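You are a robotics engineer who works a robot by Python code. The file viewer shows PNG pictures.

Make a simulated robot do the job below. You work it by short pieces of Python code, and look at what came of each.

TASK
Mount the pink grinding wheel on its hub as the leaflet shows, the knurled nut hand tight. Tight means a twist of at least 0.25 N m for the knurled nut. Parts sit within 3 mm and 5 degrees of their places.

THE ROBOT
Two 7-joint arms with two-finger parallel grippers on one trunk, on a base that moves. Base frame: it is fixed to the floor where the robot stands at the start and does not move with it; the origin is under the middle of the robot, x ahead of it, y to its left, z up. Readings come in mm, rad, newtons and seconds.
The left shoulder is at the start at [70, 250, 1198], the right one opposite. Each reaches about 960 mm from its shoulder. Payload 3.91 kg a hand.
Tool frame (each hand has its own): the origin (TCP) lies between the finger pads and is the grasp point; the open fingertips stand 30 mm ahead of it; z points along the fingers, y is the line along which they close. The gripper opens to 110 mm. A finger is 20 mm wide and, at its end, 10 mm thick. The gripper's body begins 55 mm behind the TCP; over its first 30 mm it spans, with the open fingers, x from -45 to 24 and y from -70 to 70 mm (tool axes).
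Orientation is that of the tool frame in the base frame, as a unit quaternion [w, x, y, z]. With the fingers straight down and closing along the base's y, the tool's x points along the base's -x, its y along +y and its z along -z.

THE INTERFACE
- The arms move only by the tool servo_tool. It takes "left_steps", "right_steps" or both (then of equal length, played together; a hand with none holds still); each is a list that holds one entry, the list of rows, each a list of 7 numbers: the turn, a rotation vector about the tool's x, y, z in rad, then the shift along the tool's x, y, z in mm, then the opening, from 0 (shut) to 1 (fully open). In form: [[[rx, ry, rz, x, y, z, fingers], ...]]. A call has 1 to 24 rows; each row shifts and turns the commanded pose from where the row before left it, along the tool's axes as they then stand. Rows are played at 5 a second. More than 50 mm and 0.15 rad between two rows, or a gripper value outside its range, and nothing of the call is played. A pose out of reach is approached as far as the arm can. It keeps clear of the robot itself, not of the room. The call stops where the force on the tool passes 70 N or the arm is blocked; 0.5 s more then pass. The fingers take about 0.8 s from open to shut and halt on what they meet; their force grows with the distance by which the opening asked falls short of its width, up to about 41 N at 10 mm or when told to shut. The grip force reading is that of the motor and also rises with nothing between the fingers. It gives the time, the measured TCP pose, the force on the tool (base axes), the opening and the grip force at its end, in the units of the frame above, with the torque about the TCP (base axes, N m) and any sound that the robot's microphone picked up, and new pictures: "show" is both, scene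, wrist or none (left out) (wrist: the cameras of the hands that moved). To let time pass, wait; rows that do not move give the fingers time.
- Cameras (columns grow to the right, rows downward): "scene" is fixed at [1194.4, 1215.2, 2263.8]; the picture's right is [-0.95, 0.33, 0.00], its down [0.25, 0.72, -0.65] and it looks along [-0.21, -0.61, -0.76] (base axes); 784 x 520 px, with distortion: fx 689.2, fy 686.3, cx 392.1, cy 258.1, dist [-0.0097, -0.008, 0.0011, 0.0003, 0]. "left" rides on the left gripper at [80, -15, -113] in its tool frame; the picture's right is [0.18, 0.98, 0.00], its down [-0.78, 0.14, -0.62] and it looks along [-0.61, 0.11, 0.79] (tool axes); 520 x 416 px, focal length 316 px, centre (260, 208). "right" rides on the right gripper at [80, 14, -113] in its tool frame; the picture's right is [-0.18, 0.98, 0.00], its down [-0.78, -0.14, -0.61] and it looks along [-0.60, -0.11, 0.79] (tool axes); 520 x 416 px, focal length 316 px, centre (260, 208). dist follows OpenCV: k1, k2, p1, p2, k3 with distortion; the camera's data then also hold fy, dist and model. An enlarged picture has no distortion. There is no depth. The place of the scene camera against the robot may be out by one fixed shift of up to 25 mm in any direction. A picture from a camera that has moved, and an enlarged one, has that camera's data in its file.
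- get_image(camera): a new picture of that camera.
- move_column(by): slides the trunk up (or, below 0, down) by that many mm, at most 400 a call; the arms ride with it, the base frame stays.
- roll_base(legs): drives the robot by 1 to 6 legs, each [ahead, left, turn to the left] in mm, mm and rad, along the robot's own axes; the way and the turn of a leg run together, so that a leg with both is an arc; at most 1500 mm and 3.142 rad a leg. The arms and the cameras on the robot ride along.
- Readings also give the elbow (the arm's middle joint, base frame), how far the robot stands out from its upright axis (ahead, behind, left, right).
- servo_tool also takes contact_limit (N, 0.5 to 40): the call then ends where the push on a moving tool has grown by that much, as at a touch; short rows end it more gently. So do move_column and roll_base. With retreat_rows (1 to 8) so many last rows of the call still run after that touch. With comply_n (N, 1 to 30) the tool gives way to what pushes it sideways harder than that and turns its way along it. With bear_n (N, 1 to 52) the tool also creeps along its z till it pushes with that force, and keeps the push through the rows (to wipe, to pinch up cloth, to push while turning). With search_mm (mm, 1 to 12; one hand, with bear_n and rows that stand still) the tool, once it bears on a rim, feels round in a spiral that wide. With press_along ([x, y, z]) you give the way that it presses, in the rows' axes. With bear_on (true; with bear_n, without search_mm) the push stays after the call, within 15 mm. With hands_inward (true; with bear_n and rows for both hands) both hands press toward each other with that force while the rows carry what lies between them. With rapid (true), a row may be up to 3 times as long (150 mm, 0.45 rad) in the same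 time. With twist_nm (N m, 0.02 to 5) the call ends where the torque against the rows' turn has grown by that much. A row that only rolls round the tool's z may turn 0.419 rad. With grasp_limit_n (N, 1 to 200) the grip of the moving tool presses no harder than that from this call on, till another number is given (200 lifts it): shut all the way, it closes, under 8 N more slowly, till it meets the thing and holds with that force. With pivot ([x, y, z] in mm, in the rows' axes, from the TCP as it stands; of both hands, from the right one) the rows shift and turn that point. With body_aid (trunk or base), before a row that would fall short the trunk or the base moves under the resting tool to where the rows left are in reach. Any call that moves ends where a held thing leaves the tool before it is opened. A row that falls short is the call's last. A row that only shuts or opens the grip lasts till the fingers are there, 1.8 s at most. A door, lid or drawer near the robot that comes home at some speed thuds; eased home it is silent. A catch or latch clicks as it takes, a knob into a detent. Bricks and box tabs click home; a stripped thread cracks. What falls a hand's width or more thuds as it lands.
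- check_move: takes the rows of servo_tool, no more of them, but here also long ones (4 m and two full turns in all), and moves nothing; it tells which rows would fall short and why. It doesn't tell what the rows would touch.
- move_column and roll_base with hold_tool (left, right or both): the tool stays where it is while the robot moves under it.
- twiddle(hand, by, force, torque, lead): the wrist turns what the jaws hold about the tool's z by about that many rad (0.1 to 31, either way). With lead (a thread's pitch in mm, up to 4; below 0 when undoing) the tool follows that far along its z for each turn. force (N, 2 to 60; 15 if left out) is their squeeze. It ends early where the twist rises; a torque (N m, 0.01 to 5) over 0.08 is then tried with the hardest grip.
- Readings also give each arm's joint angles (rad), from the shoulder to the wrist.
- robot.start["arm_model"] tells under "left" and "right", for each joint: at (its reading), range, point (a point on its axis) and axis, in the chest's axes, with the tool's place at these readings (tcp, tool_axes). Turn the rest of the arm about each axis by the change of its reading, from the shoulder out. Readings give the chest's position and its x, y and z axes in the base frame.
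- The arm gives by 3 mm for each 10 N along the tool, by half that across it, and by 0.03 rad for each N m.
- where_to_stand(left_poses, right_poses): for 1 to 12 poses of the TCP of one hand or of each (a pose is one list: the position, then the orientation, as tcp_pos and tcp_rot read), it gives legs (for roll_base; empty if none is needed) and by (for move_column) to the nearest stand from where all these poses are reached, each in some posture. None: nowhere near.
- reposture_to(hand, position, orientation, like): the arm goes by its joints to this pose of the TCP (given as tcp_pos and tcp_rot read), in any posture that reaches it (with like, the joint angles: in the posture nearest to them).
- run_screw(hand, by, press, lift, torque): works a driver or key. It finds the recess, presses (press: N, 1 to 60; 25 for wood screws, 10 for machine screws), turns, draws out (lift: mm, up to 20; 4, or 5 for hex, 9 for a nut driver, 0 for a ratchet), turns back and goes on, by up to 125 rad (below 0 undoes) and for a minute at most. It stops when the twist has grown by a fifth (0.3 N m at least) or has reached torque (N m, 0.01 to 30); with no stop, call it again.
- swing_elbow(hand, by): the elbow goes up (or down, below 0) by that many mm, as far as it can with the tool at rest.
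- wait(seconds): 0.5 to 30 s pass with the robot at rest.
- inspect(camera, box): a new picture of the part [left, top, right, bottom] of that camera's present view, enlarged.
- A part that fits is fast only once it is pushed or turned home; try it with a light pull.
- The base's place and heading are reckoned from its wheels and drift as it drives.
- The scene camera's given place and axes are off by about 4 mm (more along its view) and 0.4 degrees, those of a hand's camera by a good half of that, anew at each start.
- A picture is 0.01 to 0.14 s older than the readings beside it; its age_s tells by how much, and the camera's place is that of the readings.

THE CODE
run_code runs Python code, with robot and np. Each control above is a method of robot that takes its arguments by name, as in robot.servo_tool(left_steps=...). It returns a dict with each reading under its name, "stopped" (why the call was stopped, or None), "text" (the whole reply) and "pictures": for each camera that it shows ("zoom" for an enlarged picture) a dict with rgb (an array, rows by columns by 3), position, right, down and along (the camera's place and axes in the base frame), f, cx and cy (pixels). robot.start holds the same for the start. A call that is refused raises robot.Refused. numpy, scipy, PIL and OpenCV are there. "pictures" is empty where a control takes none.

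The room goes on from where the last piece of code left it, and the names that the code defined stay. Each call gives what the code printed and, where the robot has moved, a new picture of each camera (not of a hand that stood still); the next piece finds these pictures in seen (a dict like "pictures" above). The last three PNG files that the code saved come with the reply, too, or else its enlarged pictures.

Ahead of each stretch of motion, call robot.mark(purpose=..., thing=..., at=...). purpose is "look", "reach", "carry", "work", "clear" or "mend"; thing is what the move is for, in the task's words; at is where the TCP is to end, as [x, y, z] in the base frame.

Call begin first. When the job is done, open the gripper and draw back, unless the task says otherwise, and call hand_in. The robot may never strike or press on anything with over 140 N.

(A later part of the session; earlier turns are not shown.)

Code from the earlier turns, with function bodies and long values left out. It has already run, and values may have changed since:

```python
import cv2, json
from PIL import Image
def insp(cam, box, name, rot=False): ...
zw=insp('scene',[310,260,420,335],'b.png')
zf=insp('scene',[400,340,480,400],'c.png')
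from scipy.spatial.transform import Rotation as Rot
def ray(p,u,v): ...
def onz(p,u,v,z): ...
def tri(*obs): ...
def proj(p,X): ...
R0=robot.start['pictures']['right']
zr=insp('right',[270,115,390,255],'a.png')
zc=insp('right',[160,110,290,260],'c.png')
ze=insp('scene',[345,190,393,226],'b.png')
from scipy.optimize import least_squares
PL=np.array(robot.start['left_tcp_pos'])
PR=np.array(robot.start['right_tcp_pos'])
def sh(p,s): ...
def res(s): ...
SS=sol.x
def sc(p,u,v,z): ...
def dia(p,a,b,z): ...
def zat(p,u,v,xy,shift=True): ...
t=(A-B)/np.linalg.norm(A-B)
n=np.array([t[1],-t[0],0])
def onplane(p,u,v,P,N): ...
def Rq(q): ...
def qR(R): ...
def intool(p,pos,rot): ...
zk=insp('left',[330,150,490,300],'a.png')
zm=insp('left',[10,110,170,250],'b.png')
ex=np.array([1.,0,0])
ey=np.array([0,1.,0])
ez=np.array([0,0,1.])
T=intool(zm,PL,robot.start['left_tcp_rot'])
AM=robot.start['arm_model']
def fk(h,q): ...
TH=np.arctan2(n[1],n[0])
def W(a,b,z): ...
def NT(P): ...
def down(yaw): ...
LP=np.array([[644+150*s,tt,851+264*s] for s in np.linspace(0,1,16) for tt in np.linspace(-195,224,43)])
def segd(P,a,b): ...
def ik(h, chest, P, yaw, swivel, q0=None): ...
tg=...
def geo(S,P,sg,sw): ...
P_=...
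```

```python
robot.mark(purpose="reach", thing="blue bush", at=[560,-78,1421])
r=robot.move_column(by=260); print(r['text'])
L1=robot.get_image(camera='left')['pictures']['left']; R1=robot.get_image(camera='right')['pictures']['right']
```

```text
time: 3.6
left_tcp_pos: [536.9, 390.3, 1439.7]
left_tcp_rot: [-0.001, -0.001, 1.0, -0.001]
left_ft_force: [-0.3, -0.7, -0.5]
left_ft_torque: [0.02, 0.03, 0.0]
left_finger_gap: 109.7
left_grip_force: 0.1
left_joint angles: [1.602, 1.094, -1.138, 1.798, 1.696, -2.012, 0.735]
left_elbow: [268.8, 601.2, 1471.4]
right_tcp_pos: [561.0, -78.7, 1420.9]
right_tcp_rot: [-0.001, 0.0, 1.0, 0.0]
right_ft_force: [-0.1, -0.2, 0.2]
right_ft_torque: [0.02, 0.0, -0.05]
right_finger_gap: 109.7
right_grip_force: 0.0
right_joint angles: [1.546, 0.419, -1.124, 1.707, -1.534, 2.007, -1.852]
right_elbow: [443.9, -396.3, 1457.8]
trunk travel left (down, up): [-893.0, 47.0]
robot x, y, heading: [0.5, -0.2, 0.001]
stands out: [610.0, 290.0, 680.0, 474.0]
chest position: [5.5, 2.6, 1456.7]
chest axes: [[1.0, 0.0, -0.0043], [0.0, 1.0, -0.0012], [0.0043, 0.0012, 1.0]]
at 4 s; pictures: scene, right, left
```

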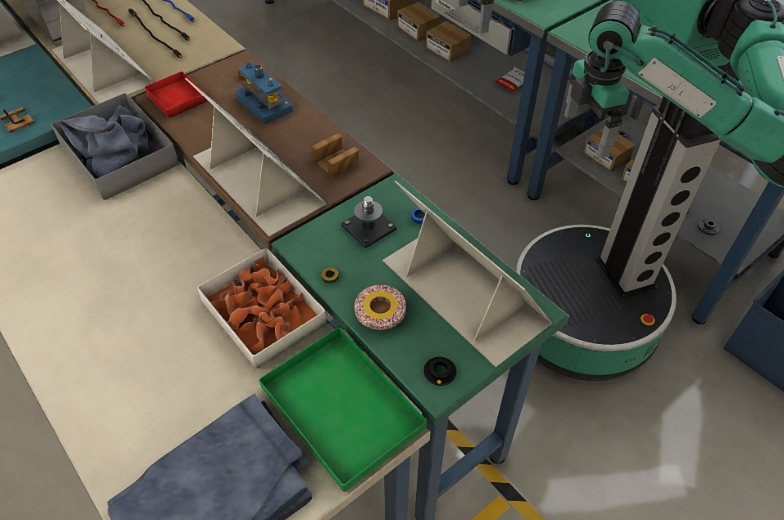

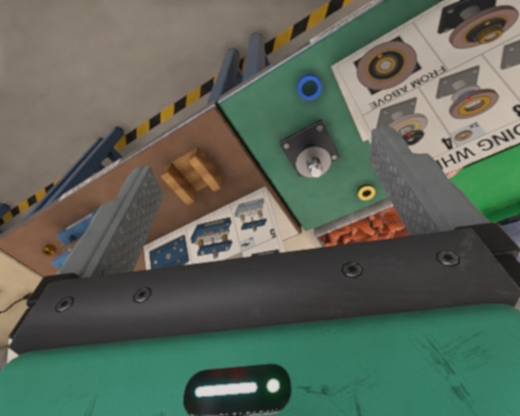

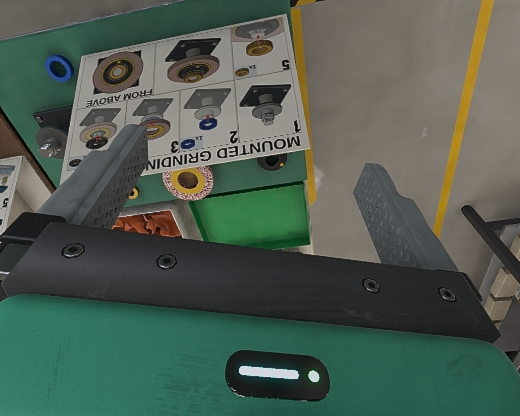

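```python
y1=insp('left',[30,80,180,200],'a.png',True)
y2=insp('right',[370,50,520,170],'b.png',True)
y3=insp('left',[150,90,310,210],'c.png',True)
```

```text
a.png (416, 520, 3) {'position': array([ 453.4,  376.2, 1551.3]), 'right': array([-0.18,  0.98, -0.  ]), 'down': array([0.78, 0.14, 0.61]), 'along': array([ 0.6 ,  0.11, -0.79]), 'f': 1096.7, 'cx': 797.3, 'cy': 443.7, 'age_s': 0.042}
b.png (416, 520, 3) {'position': array([ 481. ,  -63.4, 1531.8]), 'right': array([ 0.18,  0.98, -0.  ]), 'down': array([ 0.78, -0.14,  0.61]), 'along': array([ 0.6 , -0.11, -0.79]), 'f': 1096.7, 'cx': -381.3, 'cy': 547.7, 'age_s': 0.04}
c.png (416, 520, 3) {'position': array([ 453.4,  376.2, 1551.3]), 'right': array([-0.18,  0.98, -0.  ]), 'down': array([0.78, 0.14, 0.61]), 'along': array([ 0.6 ,  0.11, -0.79]), 'f': 1028.2, 'cx': 357.5, 'cy': 396.5, 'age_s': 0.042}
at 4 s; pictures: a.png, b.png, c.png
```

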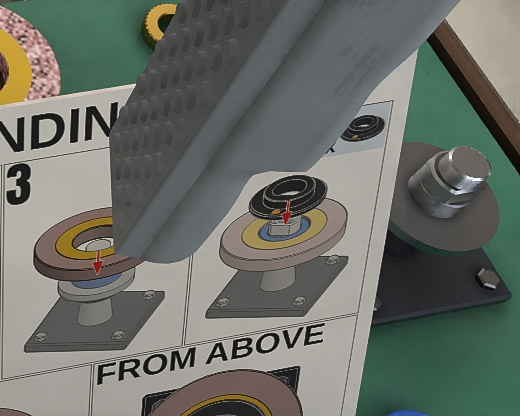

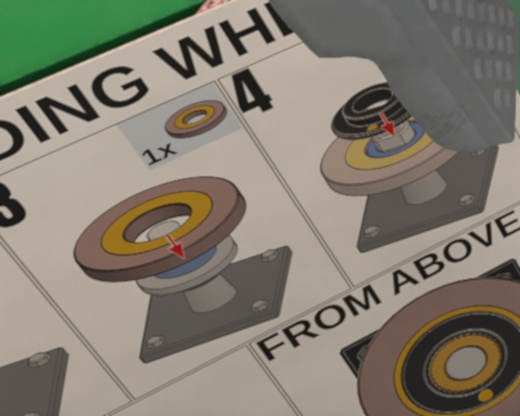

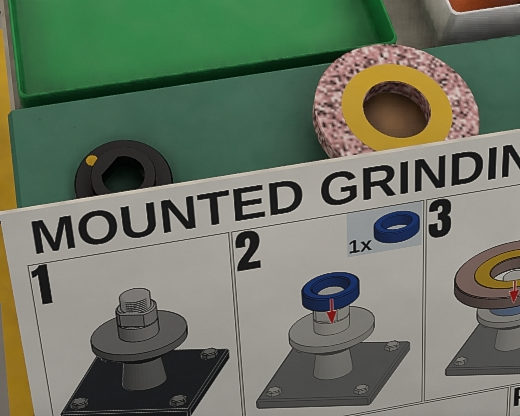

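```python
y4=insp('left',[150,150,230,214],'a.png')
y5=insp('right',[275,115,385,205],'b.png')
y6=insp('left',[10,50,110,165],'c.png')
```

```text
a.png (416, 520, 3) {'position': array([ 453.4,  376.2, 1551.3]), 'right': array([-0.18,  0.98, -0.  ]), 'down': array([0.78, 0.14, 0.61]), 'along': array([ 0.6 ,  0.11, -0.79]), 'f': 2056.3, 'cx': 715.0, 'cy': 377.0, 'age_s': 0.042}
b.png (416, 520, 3) {'position': array([ 481. ,  -63.4, 1531.8]), 'right': array([ 0.18,  0.98, -0.  ]), 'down': array([ 0.78, -0.14,  0.61]), 'along': array([ 0.6 , -0.11, -0.79]), 'f': 1462.3, 'cx': -63.6, 'cy': 429.9, 'age_s': 0.04}
c.png (416, 520, 3) {'position': array([ 453.4,  376.2, 1551.3]), 'right': array([-0.18,  0.98, -0.  ]), 'down': array([0.78, 0.14, 0.61]), 'along': array([ 0.6 ,  0.11, -0.79]), 'f': 1144.4, 'cx': 940.5, 'cy': 571.5, 'age_s': 0.042}
at 4 s; pictures: a.png, b.png, c.png
```

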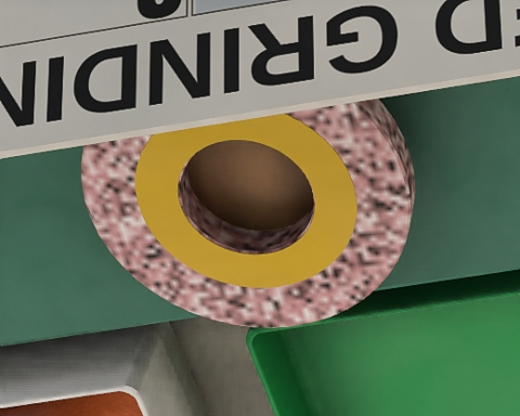

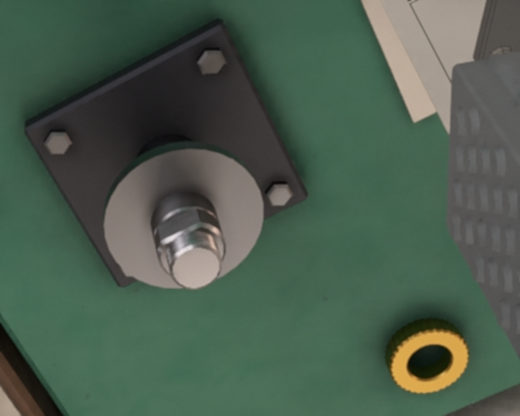

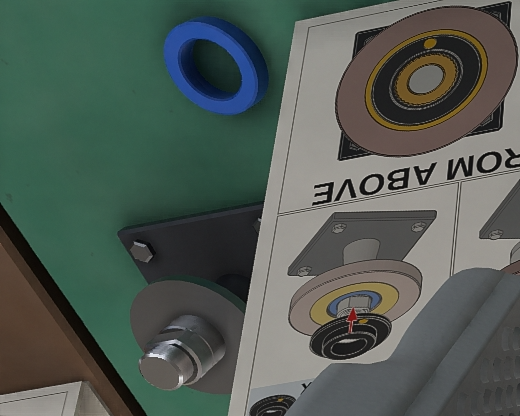

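```python
def T3(nm,*o):
    X,rr=tri(*o);print(nm,X,'NT',NT(X),rr);return X
wheel0=T3('wheel',(y4,246,197),(sh(zw,SS),497,311))
top0=T3('top',(y5,196,267),(y6,160,372),(sh(ze,SS),375,130))
T3('top',(y5,196,267),(y6,160,372))
nut0=T3('nut',(y5,429,361),(sh(zw,SS),150,96))
bush0=T3('bush',(zr,265,90),(y6,210,67))
T3('bolt',(zr,160,301),(y6,141,251),(y5,58,143))
fl0=T3('flange',(y3,519-124,415-173),(sh(zf,SS),395,244))
dot0=T3('dot',(y3,519-91,415-161),(sh(zf,SS),384,363))
print(np.linalg.norm(onz(y4,178,190,wheel0[2])-onz(y4,315,204,wheel0[2])))
a=sc(zf,352,281,868);b=sc(zf,430,289,868);d=b-a;print('flat dir',np.degrees(np.arctan2(d[1],d[0])-TH)-90, np.linalg.norm(d))
d=sc(zf,384,363,856)-sc(zf,393,266,856);print('dot dir',np.degrees(np.arctan2(d[1],d[0])-TH))
d=onz(y5,211,62,865)-onz(y5,58,143,865);print('bolt dir',np.degrees(np.arctan2(d[1],d[0])-TH),np.linalg.norm(d))
```

```text
wheel [907.51 274.09 884.85] NT [945.44 -69.54 884.85] [0.4, 0.4]
top [845.29 -11.66 959.53] NT [ 784.9  -313.98  959.53] [2.4, 3.0, 1.0]
top [842.64 -11.02 963.44] NT [ 782.66 -312.43  963.44] [2.3, 2.3]
nut [994.01 122.71 862.44] NT [ 971.91 -241.87  862.44] [0.7, 0.7]
bush [696.1   -0.51 869.83] NT [ 649.63 -250.08  869.83] [2.1, 2.1]
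bolt [817.74 -64.28 870.47] NT [ 740.31 -353.22  870.47] [0.5, 2.7, 2.7]
flange [828.09 472.67 859.03] NT [942.51 144.32 859.03] [1.5, 1.5]
dot [840.62 500.78 848.21] NT [964.29 166.06 848.21] [0.3, 0.3]
52.15605583823932
flat dir 43.26949297336344 20.654480808366674
dot dir 42.92301382044349
bolt dir 89.76100260325973 83.66741810332803
at 4 s; pictures: none, as the robot has not moved
```

```python
goal=W(270,-65,0)[:2]-np.array([0.5,-0.2]); th=TH-0.001
V=np.array([[np.sin(th)/th,-(1-np.cos(th))/th],[(1-np.cos(th))/th,np.sin(th)/th]])
leg=np.linalg.solve(V,goal);print(goal,leg)
robot.mark(purpose="reach", thing="blue bush", at=W(830,-144,1421).round().tolist())
r=robot.roll_base(legs=[[float(leg[0]),float(leg[1]),float(th)]]); print(r['text'])
L2=robot.get_image(camera='left')['pictures']['left']; R2=robot.get_image(camera='right')['pictures']['right']
```

```text
[274.85  36.34] [278.43 -14.33]
time: 6.1
left_tcp_pos: [631.9, 592.9, 1440.9]
left_tcp_rot: [0.0, -0.182, 0.983, -0.001]
left_ft_force: [-0.4, -0.3, 0.3]
left_ft_torque: [0.04, 0.01, 0.02]
left_finger_gap: 109.7
left_grip_force: 0.0
left_joint angles: [1.602, 1.096, -1.136, 1.801, 1.698, -2.014, 0.737]
left_elbow: [310.5, 692.2, 1469.2]
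right_tcp_pos: [824.5, 163.3, 1423.6]
right_tcp_rot: [0.001, -0.182, 0.983, -0.002]
right_ft_force: [0.2, 0.4, 0.0]
right_ft_torque: [0.0, -0.01, 0.0]
right_finger_gap: 109.7
right_grip_force: 0.1
right_joint angles: [1.548, 0.421, -1.122, 1.71, -1.532, 2.009, -1.848]
right_elbow: [831.1, -173.2, 1459.8]
trunk travel left (down, up): [-892.0, 48.0]
robot x, y, heading: [277.5, 36.5, 0.362]
stands out: [606.0, 290.0, 680.0, 475.0]
chest position: [277.7, 40.1, 1456.9]
chest axes: [[0.9335, 0.3586, -0.0024], [-0.3586, 0.9335, -0.0009], [0.0019, 0.0016, 1.0]]
at 6 s; pictures: scene, right, left
```

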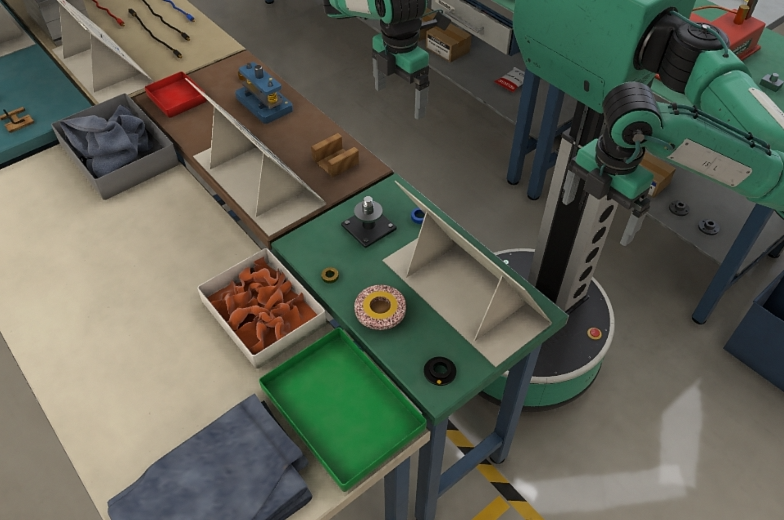

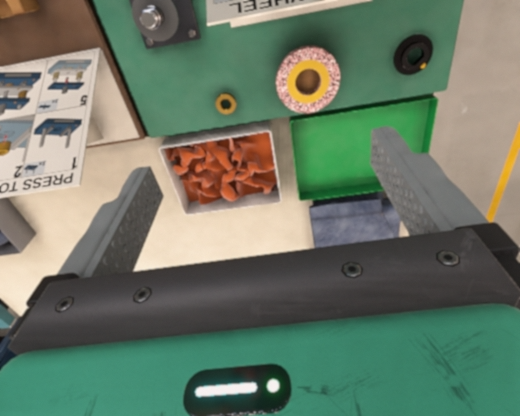

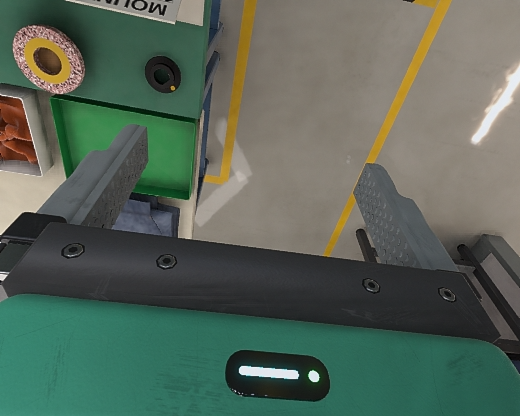

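```python
x1=insp('right',[120,0,260,120],'a.png')
x2=insp('right',[265,0,445,130],'b.png')
x3=insp('left',[5,0,190,130],'c.png')
def overlay(name,p,pts,circles=(),scale=1):
    im=np.array(Image.open(name).convert('RGB'))
    if scale!=1: im=cv2.resize(im,None,fx=scale,fy=scale,interpolation=cv2.INTER_CUBIC)
    for P in pts:
        u,v=(proj(p,P)[0]+.5)*scale-.5; cv2.drawMarker(im,(int(round(u)),int(round(v))),(255,0,0),cv2.MARKER_CROSS,9,1)
    for C,rad in circles:
        a=np.linspace(0,2*np.pi,48,endpoint=False)
        for u,v in (proj(p,np.array(C)+rad*np.c_[np.cos(a),np.sin(a),0*a])+.5)*scale-.5: cv2.circle(im,(int(round(u)),int(round(v))),1,(255,0,0),-1)
    Image.fromarray(im).save(name)
for nm,p in [('a.png',x1),('b.png',x2),('c.png',x3)]: overlay(nm,p,[wheel0,top0,nut0,np.array([829.3,478.3,868])])
last=r
```

```text
a.png (416, 520, 3) {'position': array([ 743.9,  148.9, 1535. ]), 'right': array([-0.19,  0.98, -0.  ]), 'down': array([0.77, 0.15, 0.62]), 'along': array([ 0.61,  0.11, -0.79]), 'f': 1096.7, 'cx': 502.7, 'cy': 721.1, 'age_s': 0.041}
b.png (416, 520, 3) {'position': array([ 743.9,  148.9, 1535. ]), 'right': array([-0.19,  0.98, -0.  ]), 'down': array([0.77, 0.15, 0.62]), 'along': array([ 0.61,  0.11, -0.79]), 'f': 913.9, 'cx': -14.4, 'cy': 600.9, 'age_s': 0.041}
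c.png (416, 520, 3) {'position': array([ 561.4,  549.4, 1554. ]), 'right': array([-0.52,  0.85, -0.  ]), 'down': array([0.67, 0.41, 0.61]), 'along': array([ 0.53,  0.32, -0.79]), 'f': 889.2, 'cx': 716.8, 'cy': 584.6, 'age_s': 0.043}
at 6 s; pictures: a.png, b.png, c.png
```

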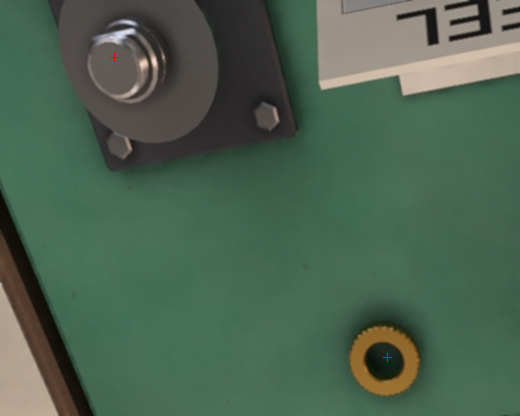

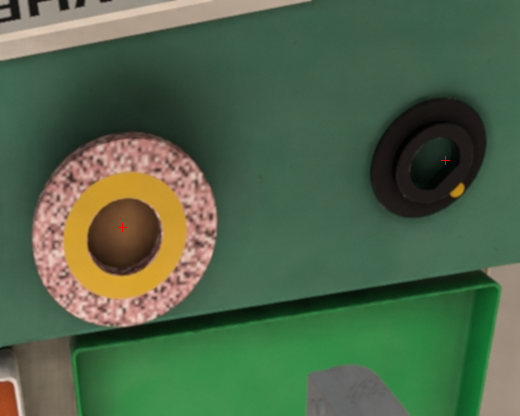

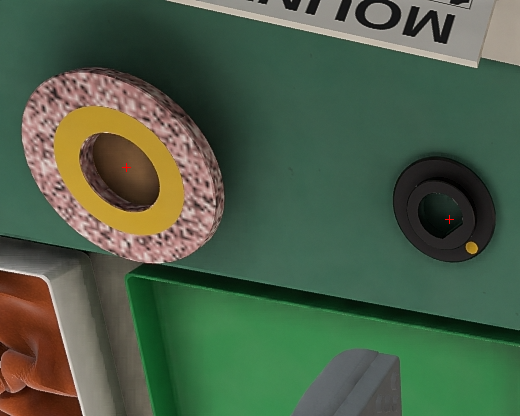

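```python
for p,pos,rot in [(R0,PR,robot.start['right_tcp_rot']),(R1,[561.0,-78.7,1420.9],[-0.001,0,1,0]),(R2,last['right_tcp_pos'],last['right_tcp_rot'])]:
    T=intool(p,pos,rot);print(T['position'],(T['along']*1000).round(1),(T['right']*1000).round(1))
print(last['right_tcp_rot'])
CH=NT(np.array(last['chest position']));print(CH)
for k,P,y in [('bush',[654,-250,883],35),('hub',[787,-312,950],35),('wheelR',[946,-111,910],-180),('wh',[744,-312,965],-270),('nut',[972,-240,882],-180)]:
    q0=np.array([1.2,0.5,-1.6,1.3,-1.7,1.0,-2.2-np.radians(y)])
    print(k,ik('right',CH,np.array(P),np.radians(y),0,q0))
def pose(h,r=None):
    r=r or last; return np.array(r[h+'_tcp_pos'],float),Rq(r[h+'_tcp_rot'])
def Dn(yawdeg): return down(TH+np.radians(yawdeg))
from scipy.interpolate import PchipInterpolator
def rows_from(P0,R0_,seq):
    rows=[];P,R=P0,R0_
    for Pn,Rn,g in seq:
        rows.append([*map(float,(R.inv()*Rn).as_rotvec()),*map(float,R.inv().apply(Pn-P)),float(np.clip(g,0,1))]);P,R=Pn,Rn
    return rows
def path(P0,R0_,yaw0,g0,wps,vmax=42,wmax=0.14,nmin=2,ease=True):
    # wps: (n,t,z,yaw deg,gap mm); a smooth curve through them
    K=np.array([[*NT(P0),yaw0,g0]]+[list(w) for w in wps],float)
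    def cost(D): return np.maximum(np.linalg.norm(D[:,:3],axis=1)/vmax,np.abs(np.radians(D[:,3]))/wmax)+1e-6
    s=np.r_[0,np.cumsum(cost(np.diff(K,axis=0)))]
    F=PchipInterpolator(s,K)(np.linspace(0,s[-1],600)); c=np.r_[0,np.cumsum(cost(np.diff(F,axis=0)))]
    N=max(nmin,int(np.ceil(c[-1]+(1.1 if ease else 0))))
    w=np.ones(N)
    if ease and N>2: w[0]=.55;w[-1]=.4
    u=np.cumsum(w)/w.sum()
    Q=np.stack([np.interp(u*c[-1],c,F[:,j]) for j in range(5)],1)
    e=(R0_*Dn(yaw0).inv()).as_rotvec()
    return [(W(*q[:3]),Rot.from_rotvec(e*(1-uu))*Dn(q[3]),q[4]/110) for q,uu in zip(Q,u)]
def rep(r,h):
    P,R=pose(h,r); x=R.apply(ex); z=R.apply(ez)
    E=NT(np.array(r[h+'_elbow'])); Wr=NT(P-190*z)
    print(h,'t',r['time'],'stop',r['stopped'],'NT',NT(P),'yaw',round(np.degrees(np.arctan2(-x@t,-x@n)),2),'tilt',(NT(z)[:2]*1000).round(1),'gap',r[h+'_finger_gap'],'grip',r[h+'_grip_force'],'F',NT(np.array(r[h+'_ft_force'])),'M',NT(np.array(r[h+'_ft_torque'])),'\n   elbow',E.round(),'forearm clear',round(segd(LP,E,Wr)),'q',r[h+'_joint angles'],'chest z',r['chest position'][2])
P,R=pose('right')
seq=path(P,R,0,110,[(690,-250,1270,18,90),(650,-262,1060,35,72)])
rows=rows_from(P,R,seq);print(len(rows));print(np.array([NT(s[0]) for s in seq]))
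print(robot.check_move(right_steps=[rows])['text'])
```

```text
[  80.3   14.3 -113.5] [-604.8 -109.6  788.8] [-178.3  984.    -0.1]
[  80.22   15.3  -110.74] [-606.3 -110.9  787.5] [-177.8  984.     1.6]
[  80.27   14.93 -111.56] [-605.6 -106.7  788.5] [-176.5  984.4   -2.3]
[0.001, -0.182, 0.983, -0.002]
[ 273.61  -62.14 1456.9 ]
bush (array([ 0.84,  0.73, -1.78,  1.83, -2.35,  1.12, -2.4 ]), np.float64(4.3043080369324216e-13), np.float64(4.1147208912744887e-16), np.float64(114.95732417532719), array([ 568.67, -565.48, 1247.38]))
hub (array([ 0.95,  0.79, -1.57,  1.66, -2.07,  1.19, -2.78]), np.float64(3.430105769379047e-13), np.float64(-6.010210209790519e-16), np.float64(119.7706757092731), array([ 581.  , -582.8 , 1286.41]))
wheelR (array([ 1.09,  0.07, -1.73,  0.74, -1.78,  1.1 ,  0.75]), np.float64(3.540417506605995e-13), np.float64(-2.648246643873416e-16), np.float64(72.97273819176911), array([ 693.22, -321.08, 1270.87]))
wh (array([ 0.93,  0.86, -1.58,  1.82, -2.12,  1.22,  2.63]), np.float64(3.0834620164612665e-13), np.float64(-1.7145734587327915e-18), np.float64(133.22151004945255), array([ 560.85, -603.13, 1292.4 ]))
nut (array([ 1.04,  0.2 , -1.63,  0.63, -1.76,  1.06,  0.49]), np.float64(2.5985245027605956e-13), np.float64(1.0603731380733857e-15), np.float64(119.97826862193689), array([ 680.05, -374.  , 1256.53]))
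12
[[ 812.52 -156.27 1413.53]
 [ 784.82 -179.45 1393.28]
 [ 758.37 -201.4  1370.2 ]
 [ 733.55 -221.35 1343.75]
 [ 711.19 -237.96 1313.17]
 [ 692.94 -248.82 1277.73]
 [ 679.53 -253.5  1238.84]
 [ 668.25 -256.97 1199.15]
 [ 659.39 -259.5  1158.78]
 [ 653.29 -261.15 1117.85]
 [ 650.27 -261.93 1076.56]
 [ 650.   -262.   1060.  ]]
every row is in reach
at 6 s; pictures: scene
```

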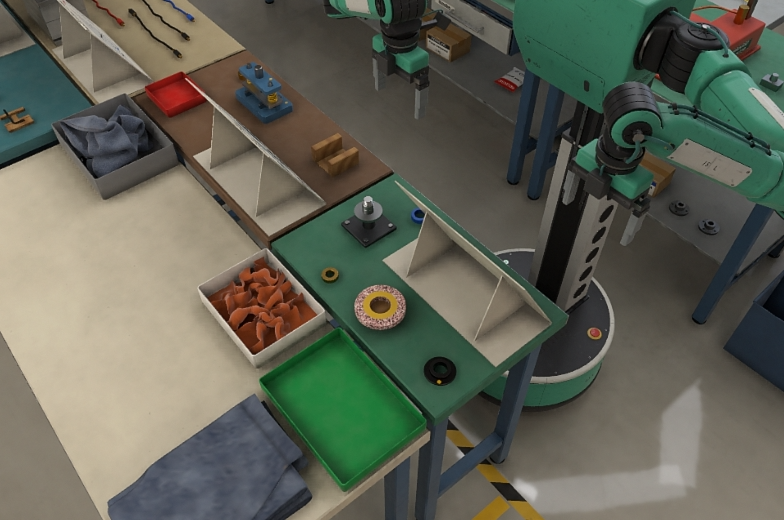

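```python
CMD={}
LOG=[]
def play(h,seq,**kw):
    global last
    P,R=CMD[h][:2]
    rows=rows_from(P,R,seq)
    for i in range(0,len(rows),24):
        r=robot.servo_tool(**{h+'_steps':[rows[i:i+24]]},**kw); last=r
        j=min(i+24,len(rows))-1
        rep(r,h)
        if r['stopped']:
            print(r['text']); Pm,Rm=pose(h,r); CMD[h]=[Pm,Rm,seq[j][2]]; return r
        CMD[h]=list(seq[j])
        Pm,Rm=pose(h,r); print('   meas-cmd',NT(Pm-CMD[h][0]),NT((Rm*CMD[h][1].inv()).as_rotvec())*1000)
        LOG.append((h,CMD[h][0],CMD[h][1],Pm,Rm))
    extra=[l for l in r['text'].split('\n') if not l.startswith(('left_','right_','time','trunk','robot x','stands','chest'))]
    if extra: print(extra)
    return r
YAW={'right':0.,'left':0.}
def go(h,wps,pk={},**kw):
    P,R,g=CMD[h]
    r=play(h,path(P,R,YAW[h],g*110,wps,**pk),**kw); YAW[h]=wps[-1][3]; return r
CMD['right']=[np.array([824.5,163.3,1422.3]),Dn(0),1.0]
CMD['left']=[np.array([631.9,592.9,1440.3]),Dn(0),1.0]
robot.mark(purpose="reach", thing="blue bush", at=W(655,-251,883).round().tolist())
r=go('right',[(690,-250,1270,16,92),(652,-258,1010,30,74)])
```

```text
right t 9.9 stop None NT [ 653.39 -260.08 1012.5 ] yaw 29.66 tilt [-4.  -0.3] gap 74.9 grip 0.1 F [-0.7  0.7 -0.4] M [-0.01  0.    0.  ] 
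   elbow [ 577. -607. 1316.] forearm clear 177 q [1.047, 0.86, -1.763, 2.142, -2.199, 1.292, -2.253] chest z 1457.6
   meas-cmd [ 1.39 -2.08  2.5 ] [-0.31  3.99 -5.97]
["right joints allow a turn about the tool's z of: [6.109, -1.047]"]
at 10 s; pictures: scene, right, left
```

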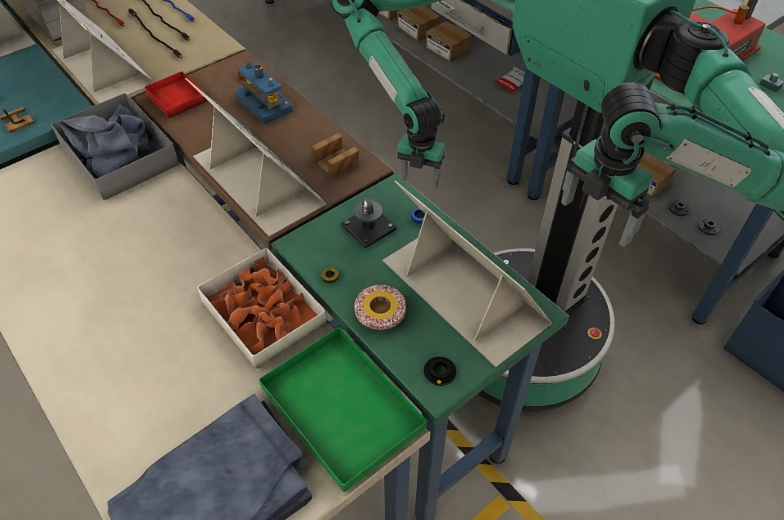

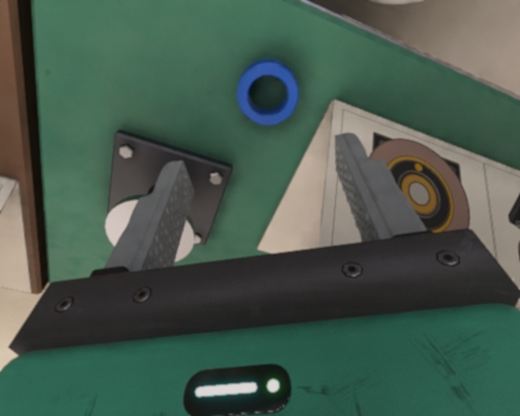

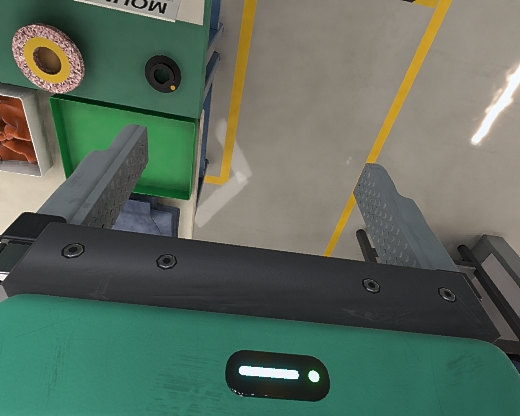

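```python
def insp(cam, box, name=None, rot=False, scale=1):
    p=robot.inspect(camera=cam, box=box)['pictures']['zoom']
    im=p['rgb']
    if scale!=1:
        im=cv2.resize(im,None,fx=scale,fy=scale,interpolation=cv2.INTER_CUBIC)
        p=dict(p);p['rgb']=im;p['f']*=scale;p['cx']=(p['cx']+.5)*scale-.5;p['cy']=(p['cy']+.5)*scale-.5
    if name: Image.fromarray(im[::-1,::-1] if rot else im).save(name)
    if cam!='scene':
        p['tcp']=pose(cam); p['cmd']=tuple(CMD[cam][:2]); p['gap']=last[cam+'_finger_gap']
    return p
R3=dict(seen['right']);R3['tcp']=pose('right');R3['cmd']=tuple(CMD['right'][:2])
w1=insp('right',[218,53,318,133],'a.png',scale=1.5)
w2=insp('right',[100,125,260,270],'b.png',scale=2)
w3=insp('right',[290,90,450,250],'c.png',scale=2)
T=intool(w1,last['right_tcp_pos'],last['right_tcp_rot']);print(T['position'],(T['along']*1000).round(1),(T['right']*1000).round(1))
T=intool(w1,CMD['right'][0],qR(CMD['right'][1]));print(T['position'],(T['along']*1000).round(1),(T['right']*1000).round(1))
```

```text
[  79.19   15.4  -110.89] [-606.2 -110.9  787.5] [-178.1  984.     1.4]
[  78.53   13.19 -113.7 ] [-602.7 -113.1  789.9] [-183.9  982.9    0.4]
at 10 s; pictures: a.png, b.png, c.png
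```

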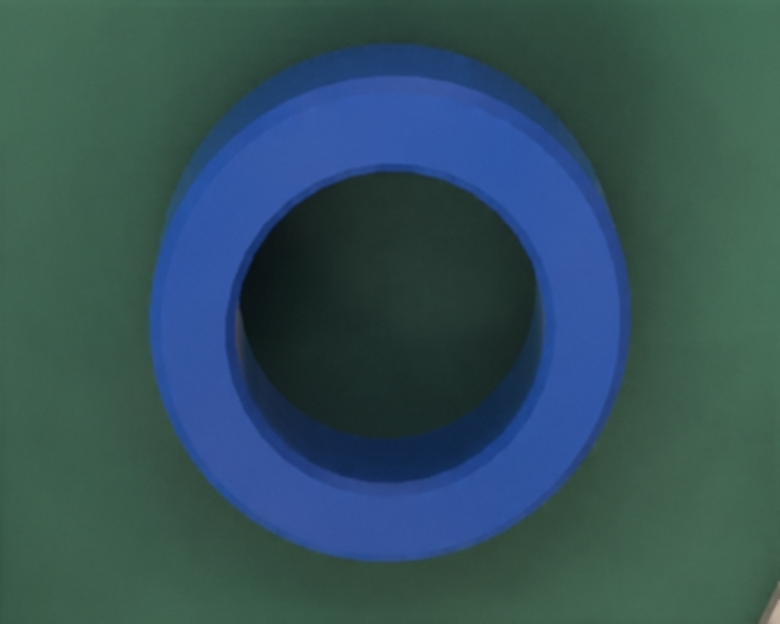

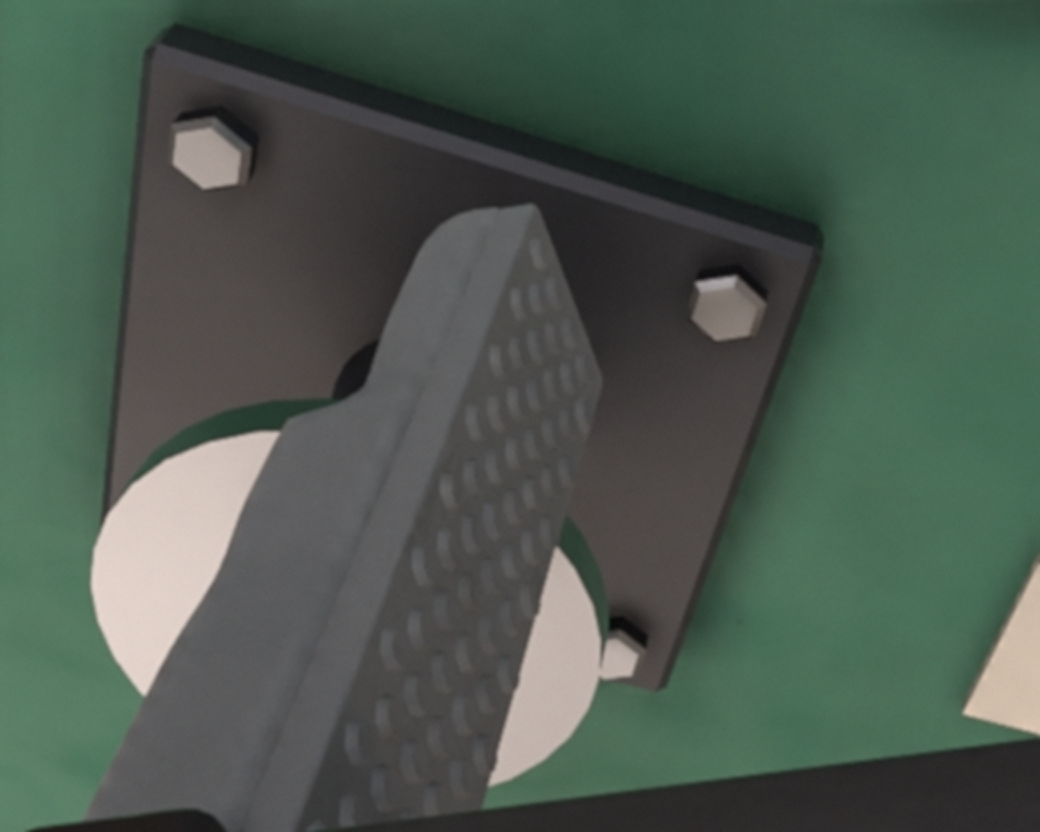

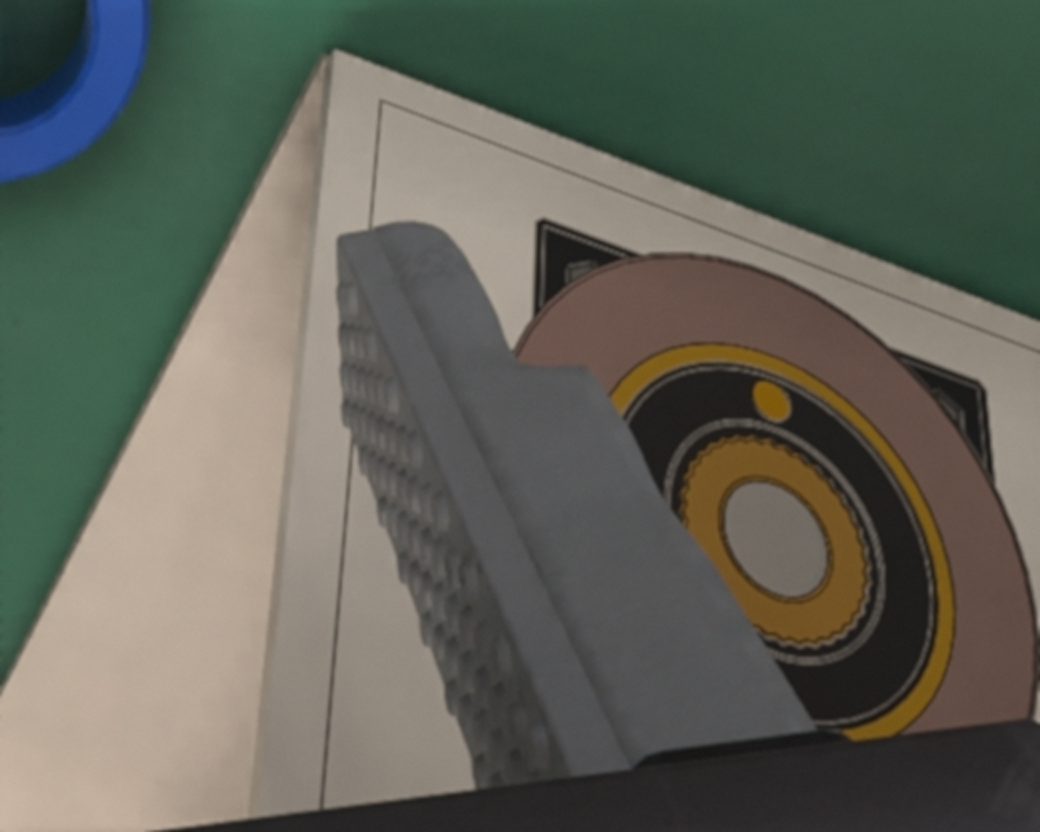

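```python
CAMN={'right':intool(R0,PR,robot.start['right_tcp_rot'])}
def camtool(p,h,c):
    q=dict(p);b=sh(CAMN[h],c)
    for k in ['position','right','down','along']: q[k]=b[k]
    return q
fp=[(w2,535,204,[10,-37.45,30]),(w2,603,380,[-10,-37.45,30]),(w3,339,237,[10,37.45,30]),(w3,343,420,[-10,37.45,30]),
    (zr,385,41,[10,54.85,30]),(zr,381,148,[-10,54.85,30]),(zc,52,156,[10,-54.85,30]),(zc,90,237,[-10,-54.85,30])]
fe=[(w2,303,822,[10,-37.45]),(w2,483,806,[-10,-37.45]),(w3,570,775,[10,37.45]),(w3,480,785,[-10,37.45])]
def calib(h,fp,fe):
    def res(c):
        o=[]
        for p,u,v,X in fp:
            O,d=ray(camtool(p,h,c),u,v); o+=list(np.cross(d,np.array(X)-O)/0.3)
        for p,u,v,X in fe:
            O,d=ray(camtool(p,h,c),u,v); m=np.cross(d,ez);m/=np.linalg.norm(m); o.append(m@(np.r_[X,0]-O)/0.3)
        return np.r_[o,c[:3]/2,c[3:]/4]
    s=least_squares(res,np.zeros(6)); print(s.x,(s.fun[:-6]*0.3).round(1)); return s.x
CC={'right':calib('right',fp,fe)}
def camw(p,h,ps):
    q=camtool(p,h,CC[h]);P,R=ps
    q['position']=P+R.apply(q['position'])
    for k in ['right','down','along']: q[k]=R.apply(q[k])
    return q
def campose(p,h):
    # TCP pose implied by the picture's own camera data
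    A=np.array([p[k] for k in ['right','down','along']]);B=np.array([CAMN[h][k] for k in ['right','down','along']])
    R=Rot.align_vectors(A,B)[0]; return np.array(p['position'])-R.apply(CAMN[h]['position']),R
def fix(p,h='right'): return camw(p,h,campose(p,h))
for nm,ps in [('cam',campose(w1,'right')),('tcp',w1['tcp']),('cmd',w1['cmd'])]:
    print(nm,NT(ps[0]))
    c=camw(w1,'right',ps);c2=camw(w2,'right',ps)
    for z in (862,866,870):
        a,b=onz(c,149,322,z),onz(c,631,318,z); e,f=onz(c,390,75,z),onz(c,390,562,z)
        A,B=onz(c2,208,153,z),onz(c2,726,310,z)
        print('  ',z,NT((a+b)/2),np.linalg.norm(a-b).round(2),NT((e+f)/2),np.linalg.norm(e-f).round(2),'bolts',NT(A),NT(B),np.linalg.norm(A-B).round(2))
T3('bolt',(fix(w2),619,655),(fix(x1),266,116))
T3('bolt',(fix(w2),726,310),(fix(y5),211,62),(fix(zr),300,239))
T3('bush',(fix(w1),390,331),(fix(zr),265,90))
```

```text
[-0.24 -0.35  4.32 -1.61 -1.35 -1.78] [-0.2  0.4  0.  -0.1 -0.5 -0.2  0.2  0.4  0.1  0.   0.   0.  -0.   0.1
 -0.   0.  -0.2  0.1 -0.1  0.6  0.2  0.1 -0.6 -0.2 -0.3  0.4  0.  -0.3]
cam [ 654.07 -258.64 1010.05]
   862 [ 654.66 -251.64  862.  ] 49.75 [ 655.92 -251.16  862.  ] 49.89 bolts [ 745.95 -355.14  862.  ] [ 747.18 -270.74  862.  ] 84.4
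   866 [ 653.47 -252.17  866.  ] 48.98 [ 654.7 -251.7  866. ] 49.11 bolts [ 743.33 -354.06  866.  ] [ 744.55 -270.98  866.  ] 83.09
   870 [ 652.27 -252.71  870.  ] 48.2 [ 653.49 -252.25  870.  ] 48.34 bolts [ 740.72 -352.99  870.  ] [ 741.92 -271.22  870.  ] 81.78
tcp [ 653.39 -260.08 1012.5 ]
   862 [ 654.35 -252.64  862.  ] 50.23 [ 655.61 -252.17  862.  ] 50.33 bolts [ 746.28 -357.07  862.  ] [ 747.59 -271.97  862.  ] 85.11
   866 [ 653.16 -253.18  866.  ] 49.45 [ 654.4  -252.71  866.  ] 49.56 bolts [ 743.68 -356.    866.  ] [ 744.97 -272.21  866.  ] 83.8
   870 [ 651.98 -253.72  870.  ] 48.68 [ 653.2  -253.26  870.  ] 48.78 bolts [ 741.08 -354.93  870.  ] [ 742.35 -272.45  870.  ] 82.49
cmd [ 652. -258. 1010.]
   862 [ 652.76 -250.85  862.  ] 49.74 [ 654.02 -250.37  862.  ] 49.91 bolts [ 744.65 -353.82  862.  ] [ 745.46 -269.42  862.  ] 84.41
   866 [ 651.56 -251.39  866.  ] 48.97 [ 652.8  -250.92  866.  ] 49.14 bolts [ 742.02 -352.76  866.  ] [ 742.82 -269.67  866.  ] 83.09
   870 [ 650.37 -251.94  870.  ] 48.2 [ 651.58 -251.47  870.  ] 48.36 bolts [ 739.39 -351.71  870.  ] [ 740.18 -269.93  870.  ] 81.78
bolt [874.25  44.78 861.8 ] NT [ 832.17 -271.68  861.8 ] [1.5, 1.5]
bolt [795.86  15.7  859.02] NT [ 748.56 -270.72  859.02] [0.5, 0.7, 0.6]
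bush [702.79   1.06 859.25] NT [ 656.43 -251.01  859.25] [0.2, 0.2]
at 10 s; pictures: none, as the robot has not moved
```

```python
c=camw(w3,'right',w3['cmd']);print(NT(onz(c,333,48,852)),NT(onz(c,0,690,850)))
r=go('right',[(653.5,-251,915,30,68),(653.5,-251,886,30,66)],pk=dict(vmax=30))
w4=insp('right',[180,100,340,240],'a.png',scale=2)
```

```text
[ 640.9 -195.5  852. ] [ 789.03 -196.7   850.  ]
right t 11.6 stop None NT [ 653.13 -251.84  888.1 ] yaw 30.17 tilt [ 0.3 -4. ] gap 65.2 grip 0.1 F [-0.96 -0.27  0.7 ] M [-0.02 -0.03 -0.02] 
   elbow [ 581. -569. 1260.] forearm clear 118 q [0.895, 0.735, -1.84, 1.861, -2.346, 1.103, -2.274] chest z 1457.7
   meas-cmd [-0.37 -0.84  2.1 ] [-3.99 -0.31  2.98]
["right joints allow a turn about the tool's z of: [6.109, -1.222]"]
at 12 s; pictures: scene, right, a.png
```

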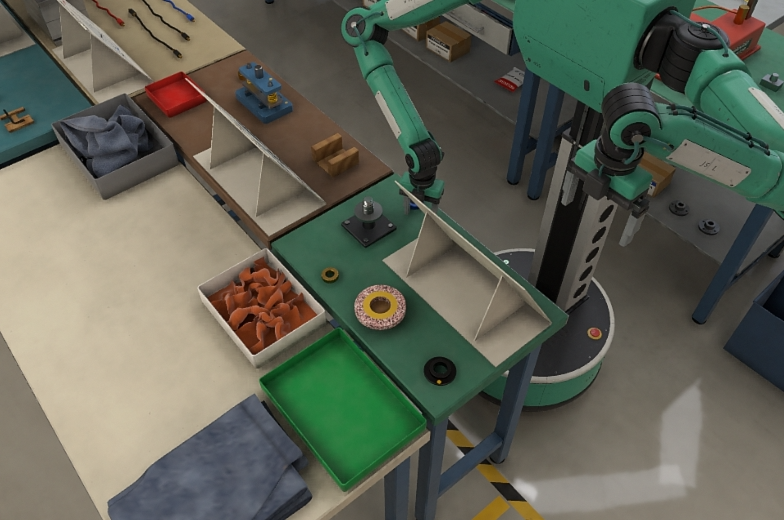

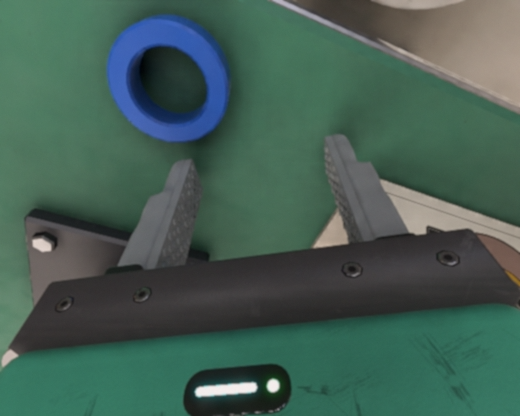

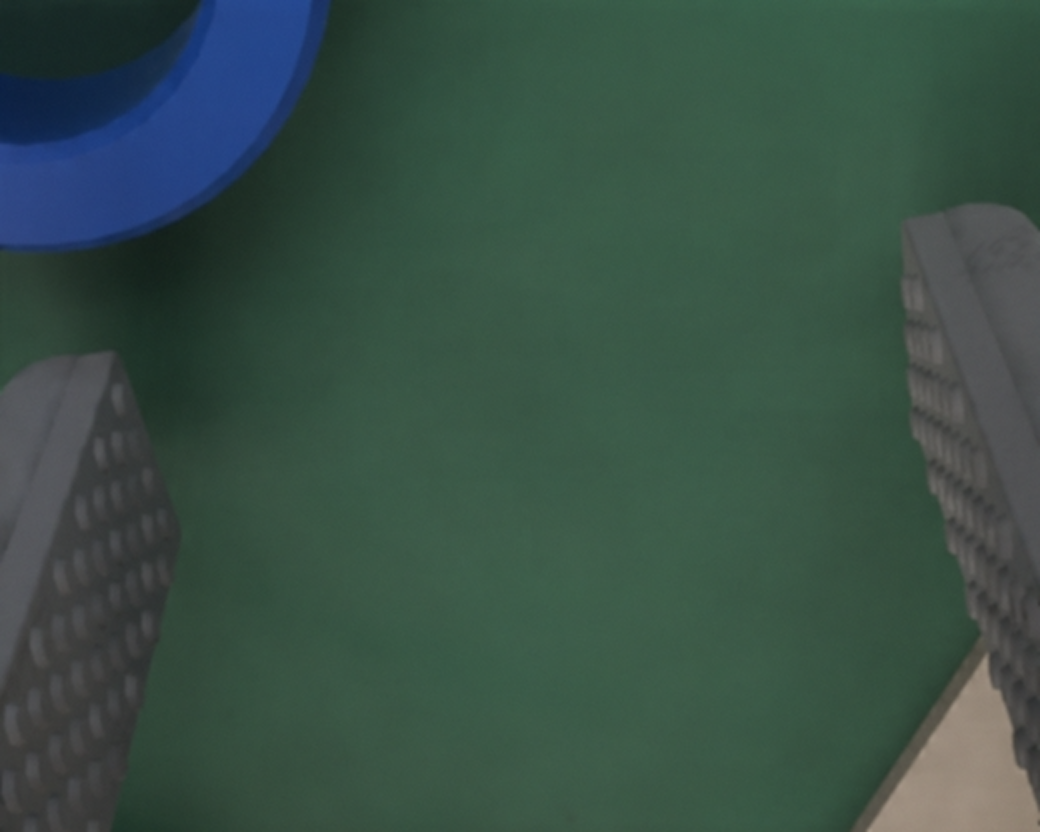

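```python
print(last['text'])
w5=insp('right',[85,8,255,148],'a.png',scale=2)
w6=insp('right',[10,190,110,270],'b.png')
s=insp('scene',[290,170,500,400],'c.png')
R4=dict(seen['right']);R4['tcp']=pose('right');R4['cmd']=tuple(CMD['right'][:2])
c=camw(R4,'right',R4['cmd'])
print(NT(onz(c,168,84,862)),'bolt',NT(onz(c,42,243,863)))
```

```text
time: 11.6
left_tcp_pos: [634.7, 592.4, 1440.7]
left_tcp_rot: [-0.001, -0.182, 0.983, -0.001]
left_ft_force: [-0.7, -0.7, 0.2]
left_ft_torque: [-0.02, -0.01, -0.03]
left_finger_gap: 109.7
left_grip_force: 0.0
left_joint angles: [1.602, 1.094, -1.138, 1.796, 1.695, -2.012, 0.733]
left_elbow: [311.3, 688.8, 1469.6]
right_tcp_pos: [700.0, -0.9, 888.1]
right_tcp_rot: [0.0, -0.432, 0.902, -0.002]
right_ft_force: [-0.8, -0.6, 0.7]
right_ft_torque: [-0.01, -0.04, -0.02]
right_finger_gap: 65.2
right_grip_force: 0.1
right_joint angles: [0.895, 0.735, -1.84, 1.861, -2.346, 1.103, -2.274]
right_elbow: [746.2, -323.0, 1259.9]
right joints allow a turn about the tool's z of: [6.109, -1.222]
trunk travel left (down, up): [-892.0, 48.0]
robot x, y, heading: [277.4, 36.5, 0.362]
stands out: [593.0, 290.0, 679.0, 581.0]
chest position: [278.6, 39.3, 1457.7]
chest axes: [[0.9336, 0.3584, -0.0033], [-0.3584, 0.9336, -0.0007], [0.0028, 0.0018, 1.0]]
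[ 627.17 -300.64  862.  ] bolt [ 741.06 -353.81  863.  ]
at 12 s; pictures: a.png, b.png, c.png
```

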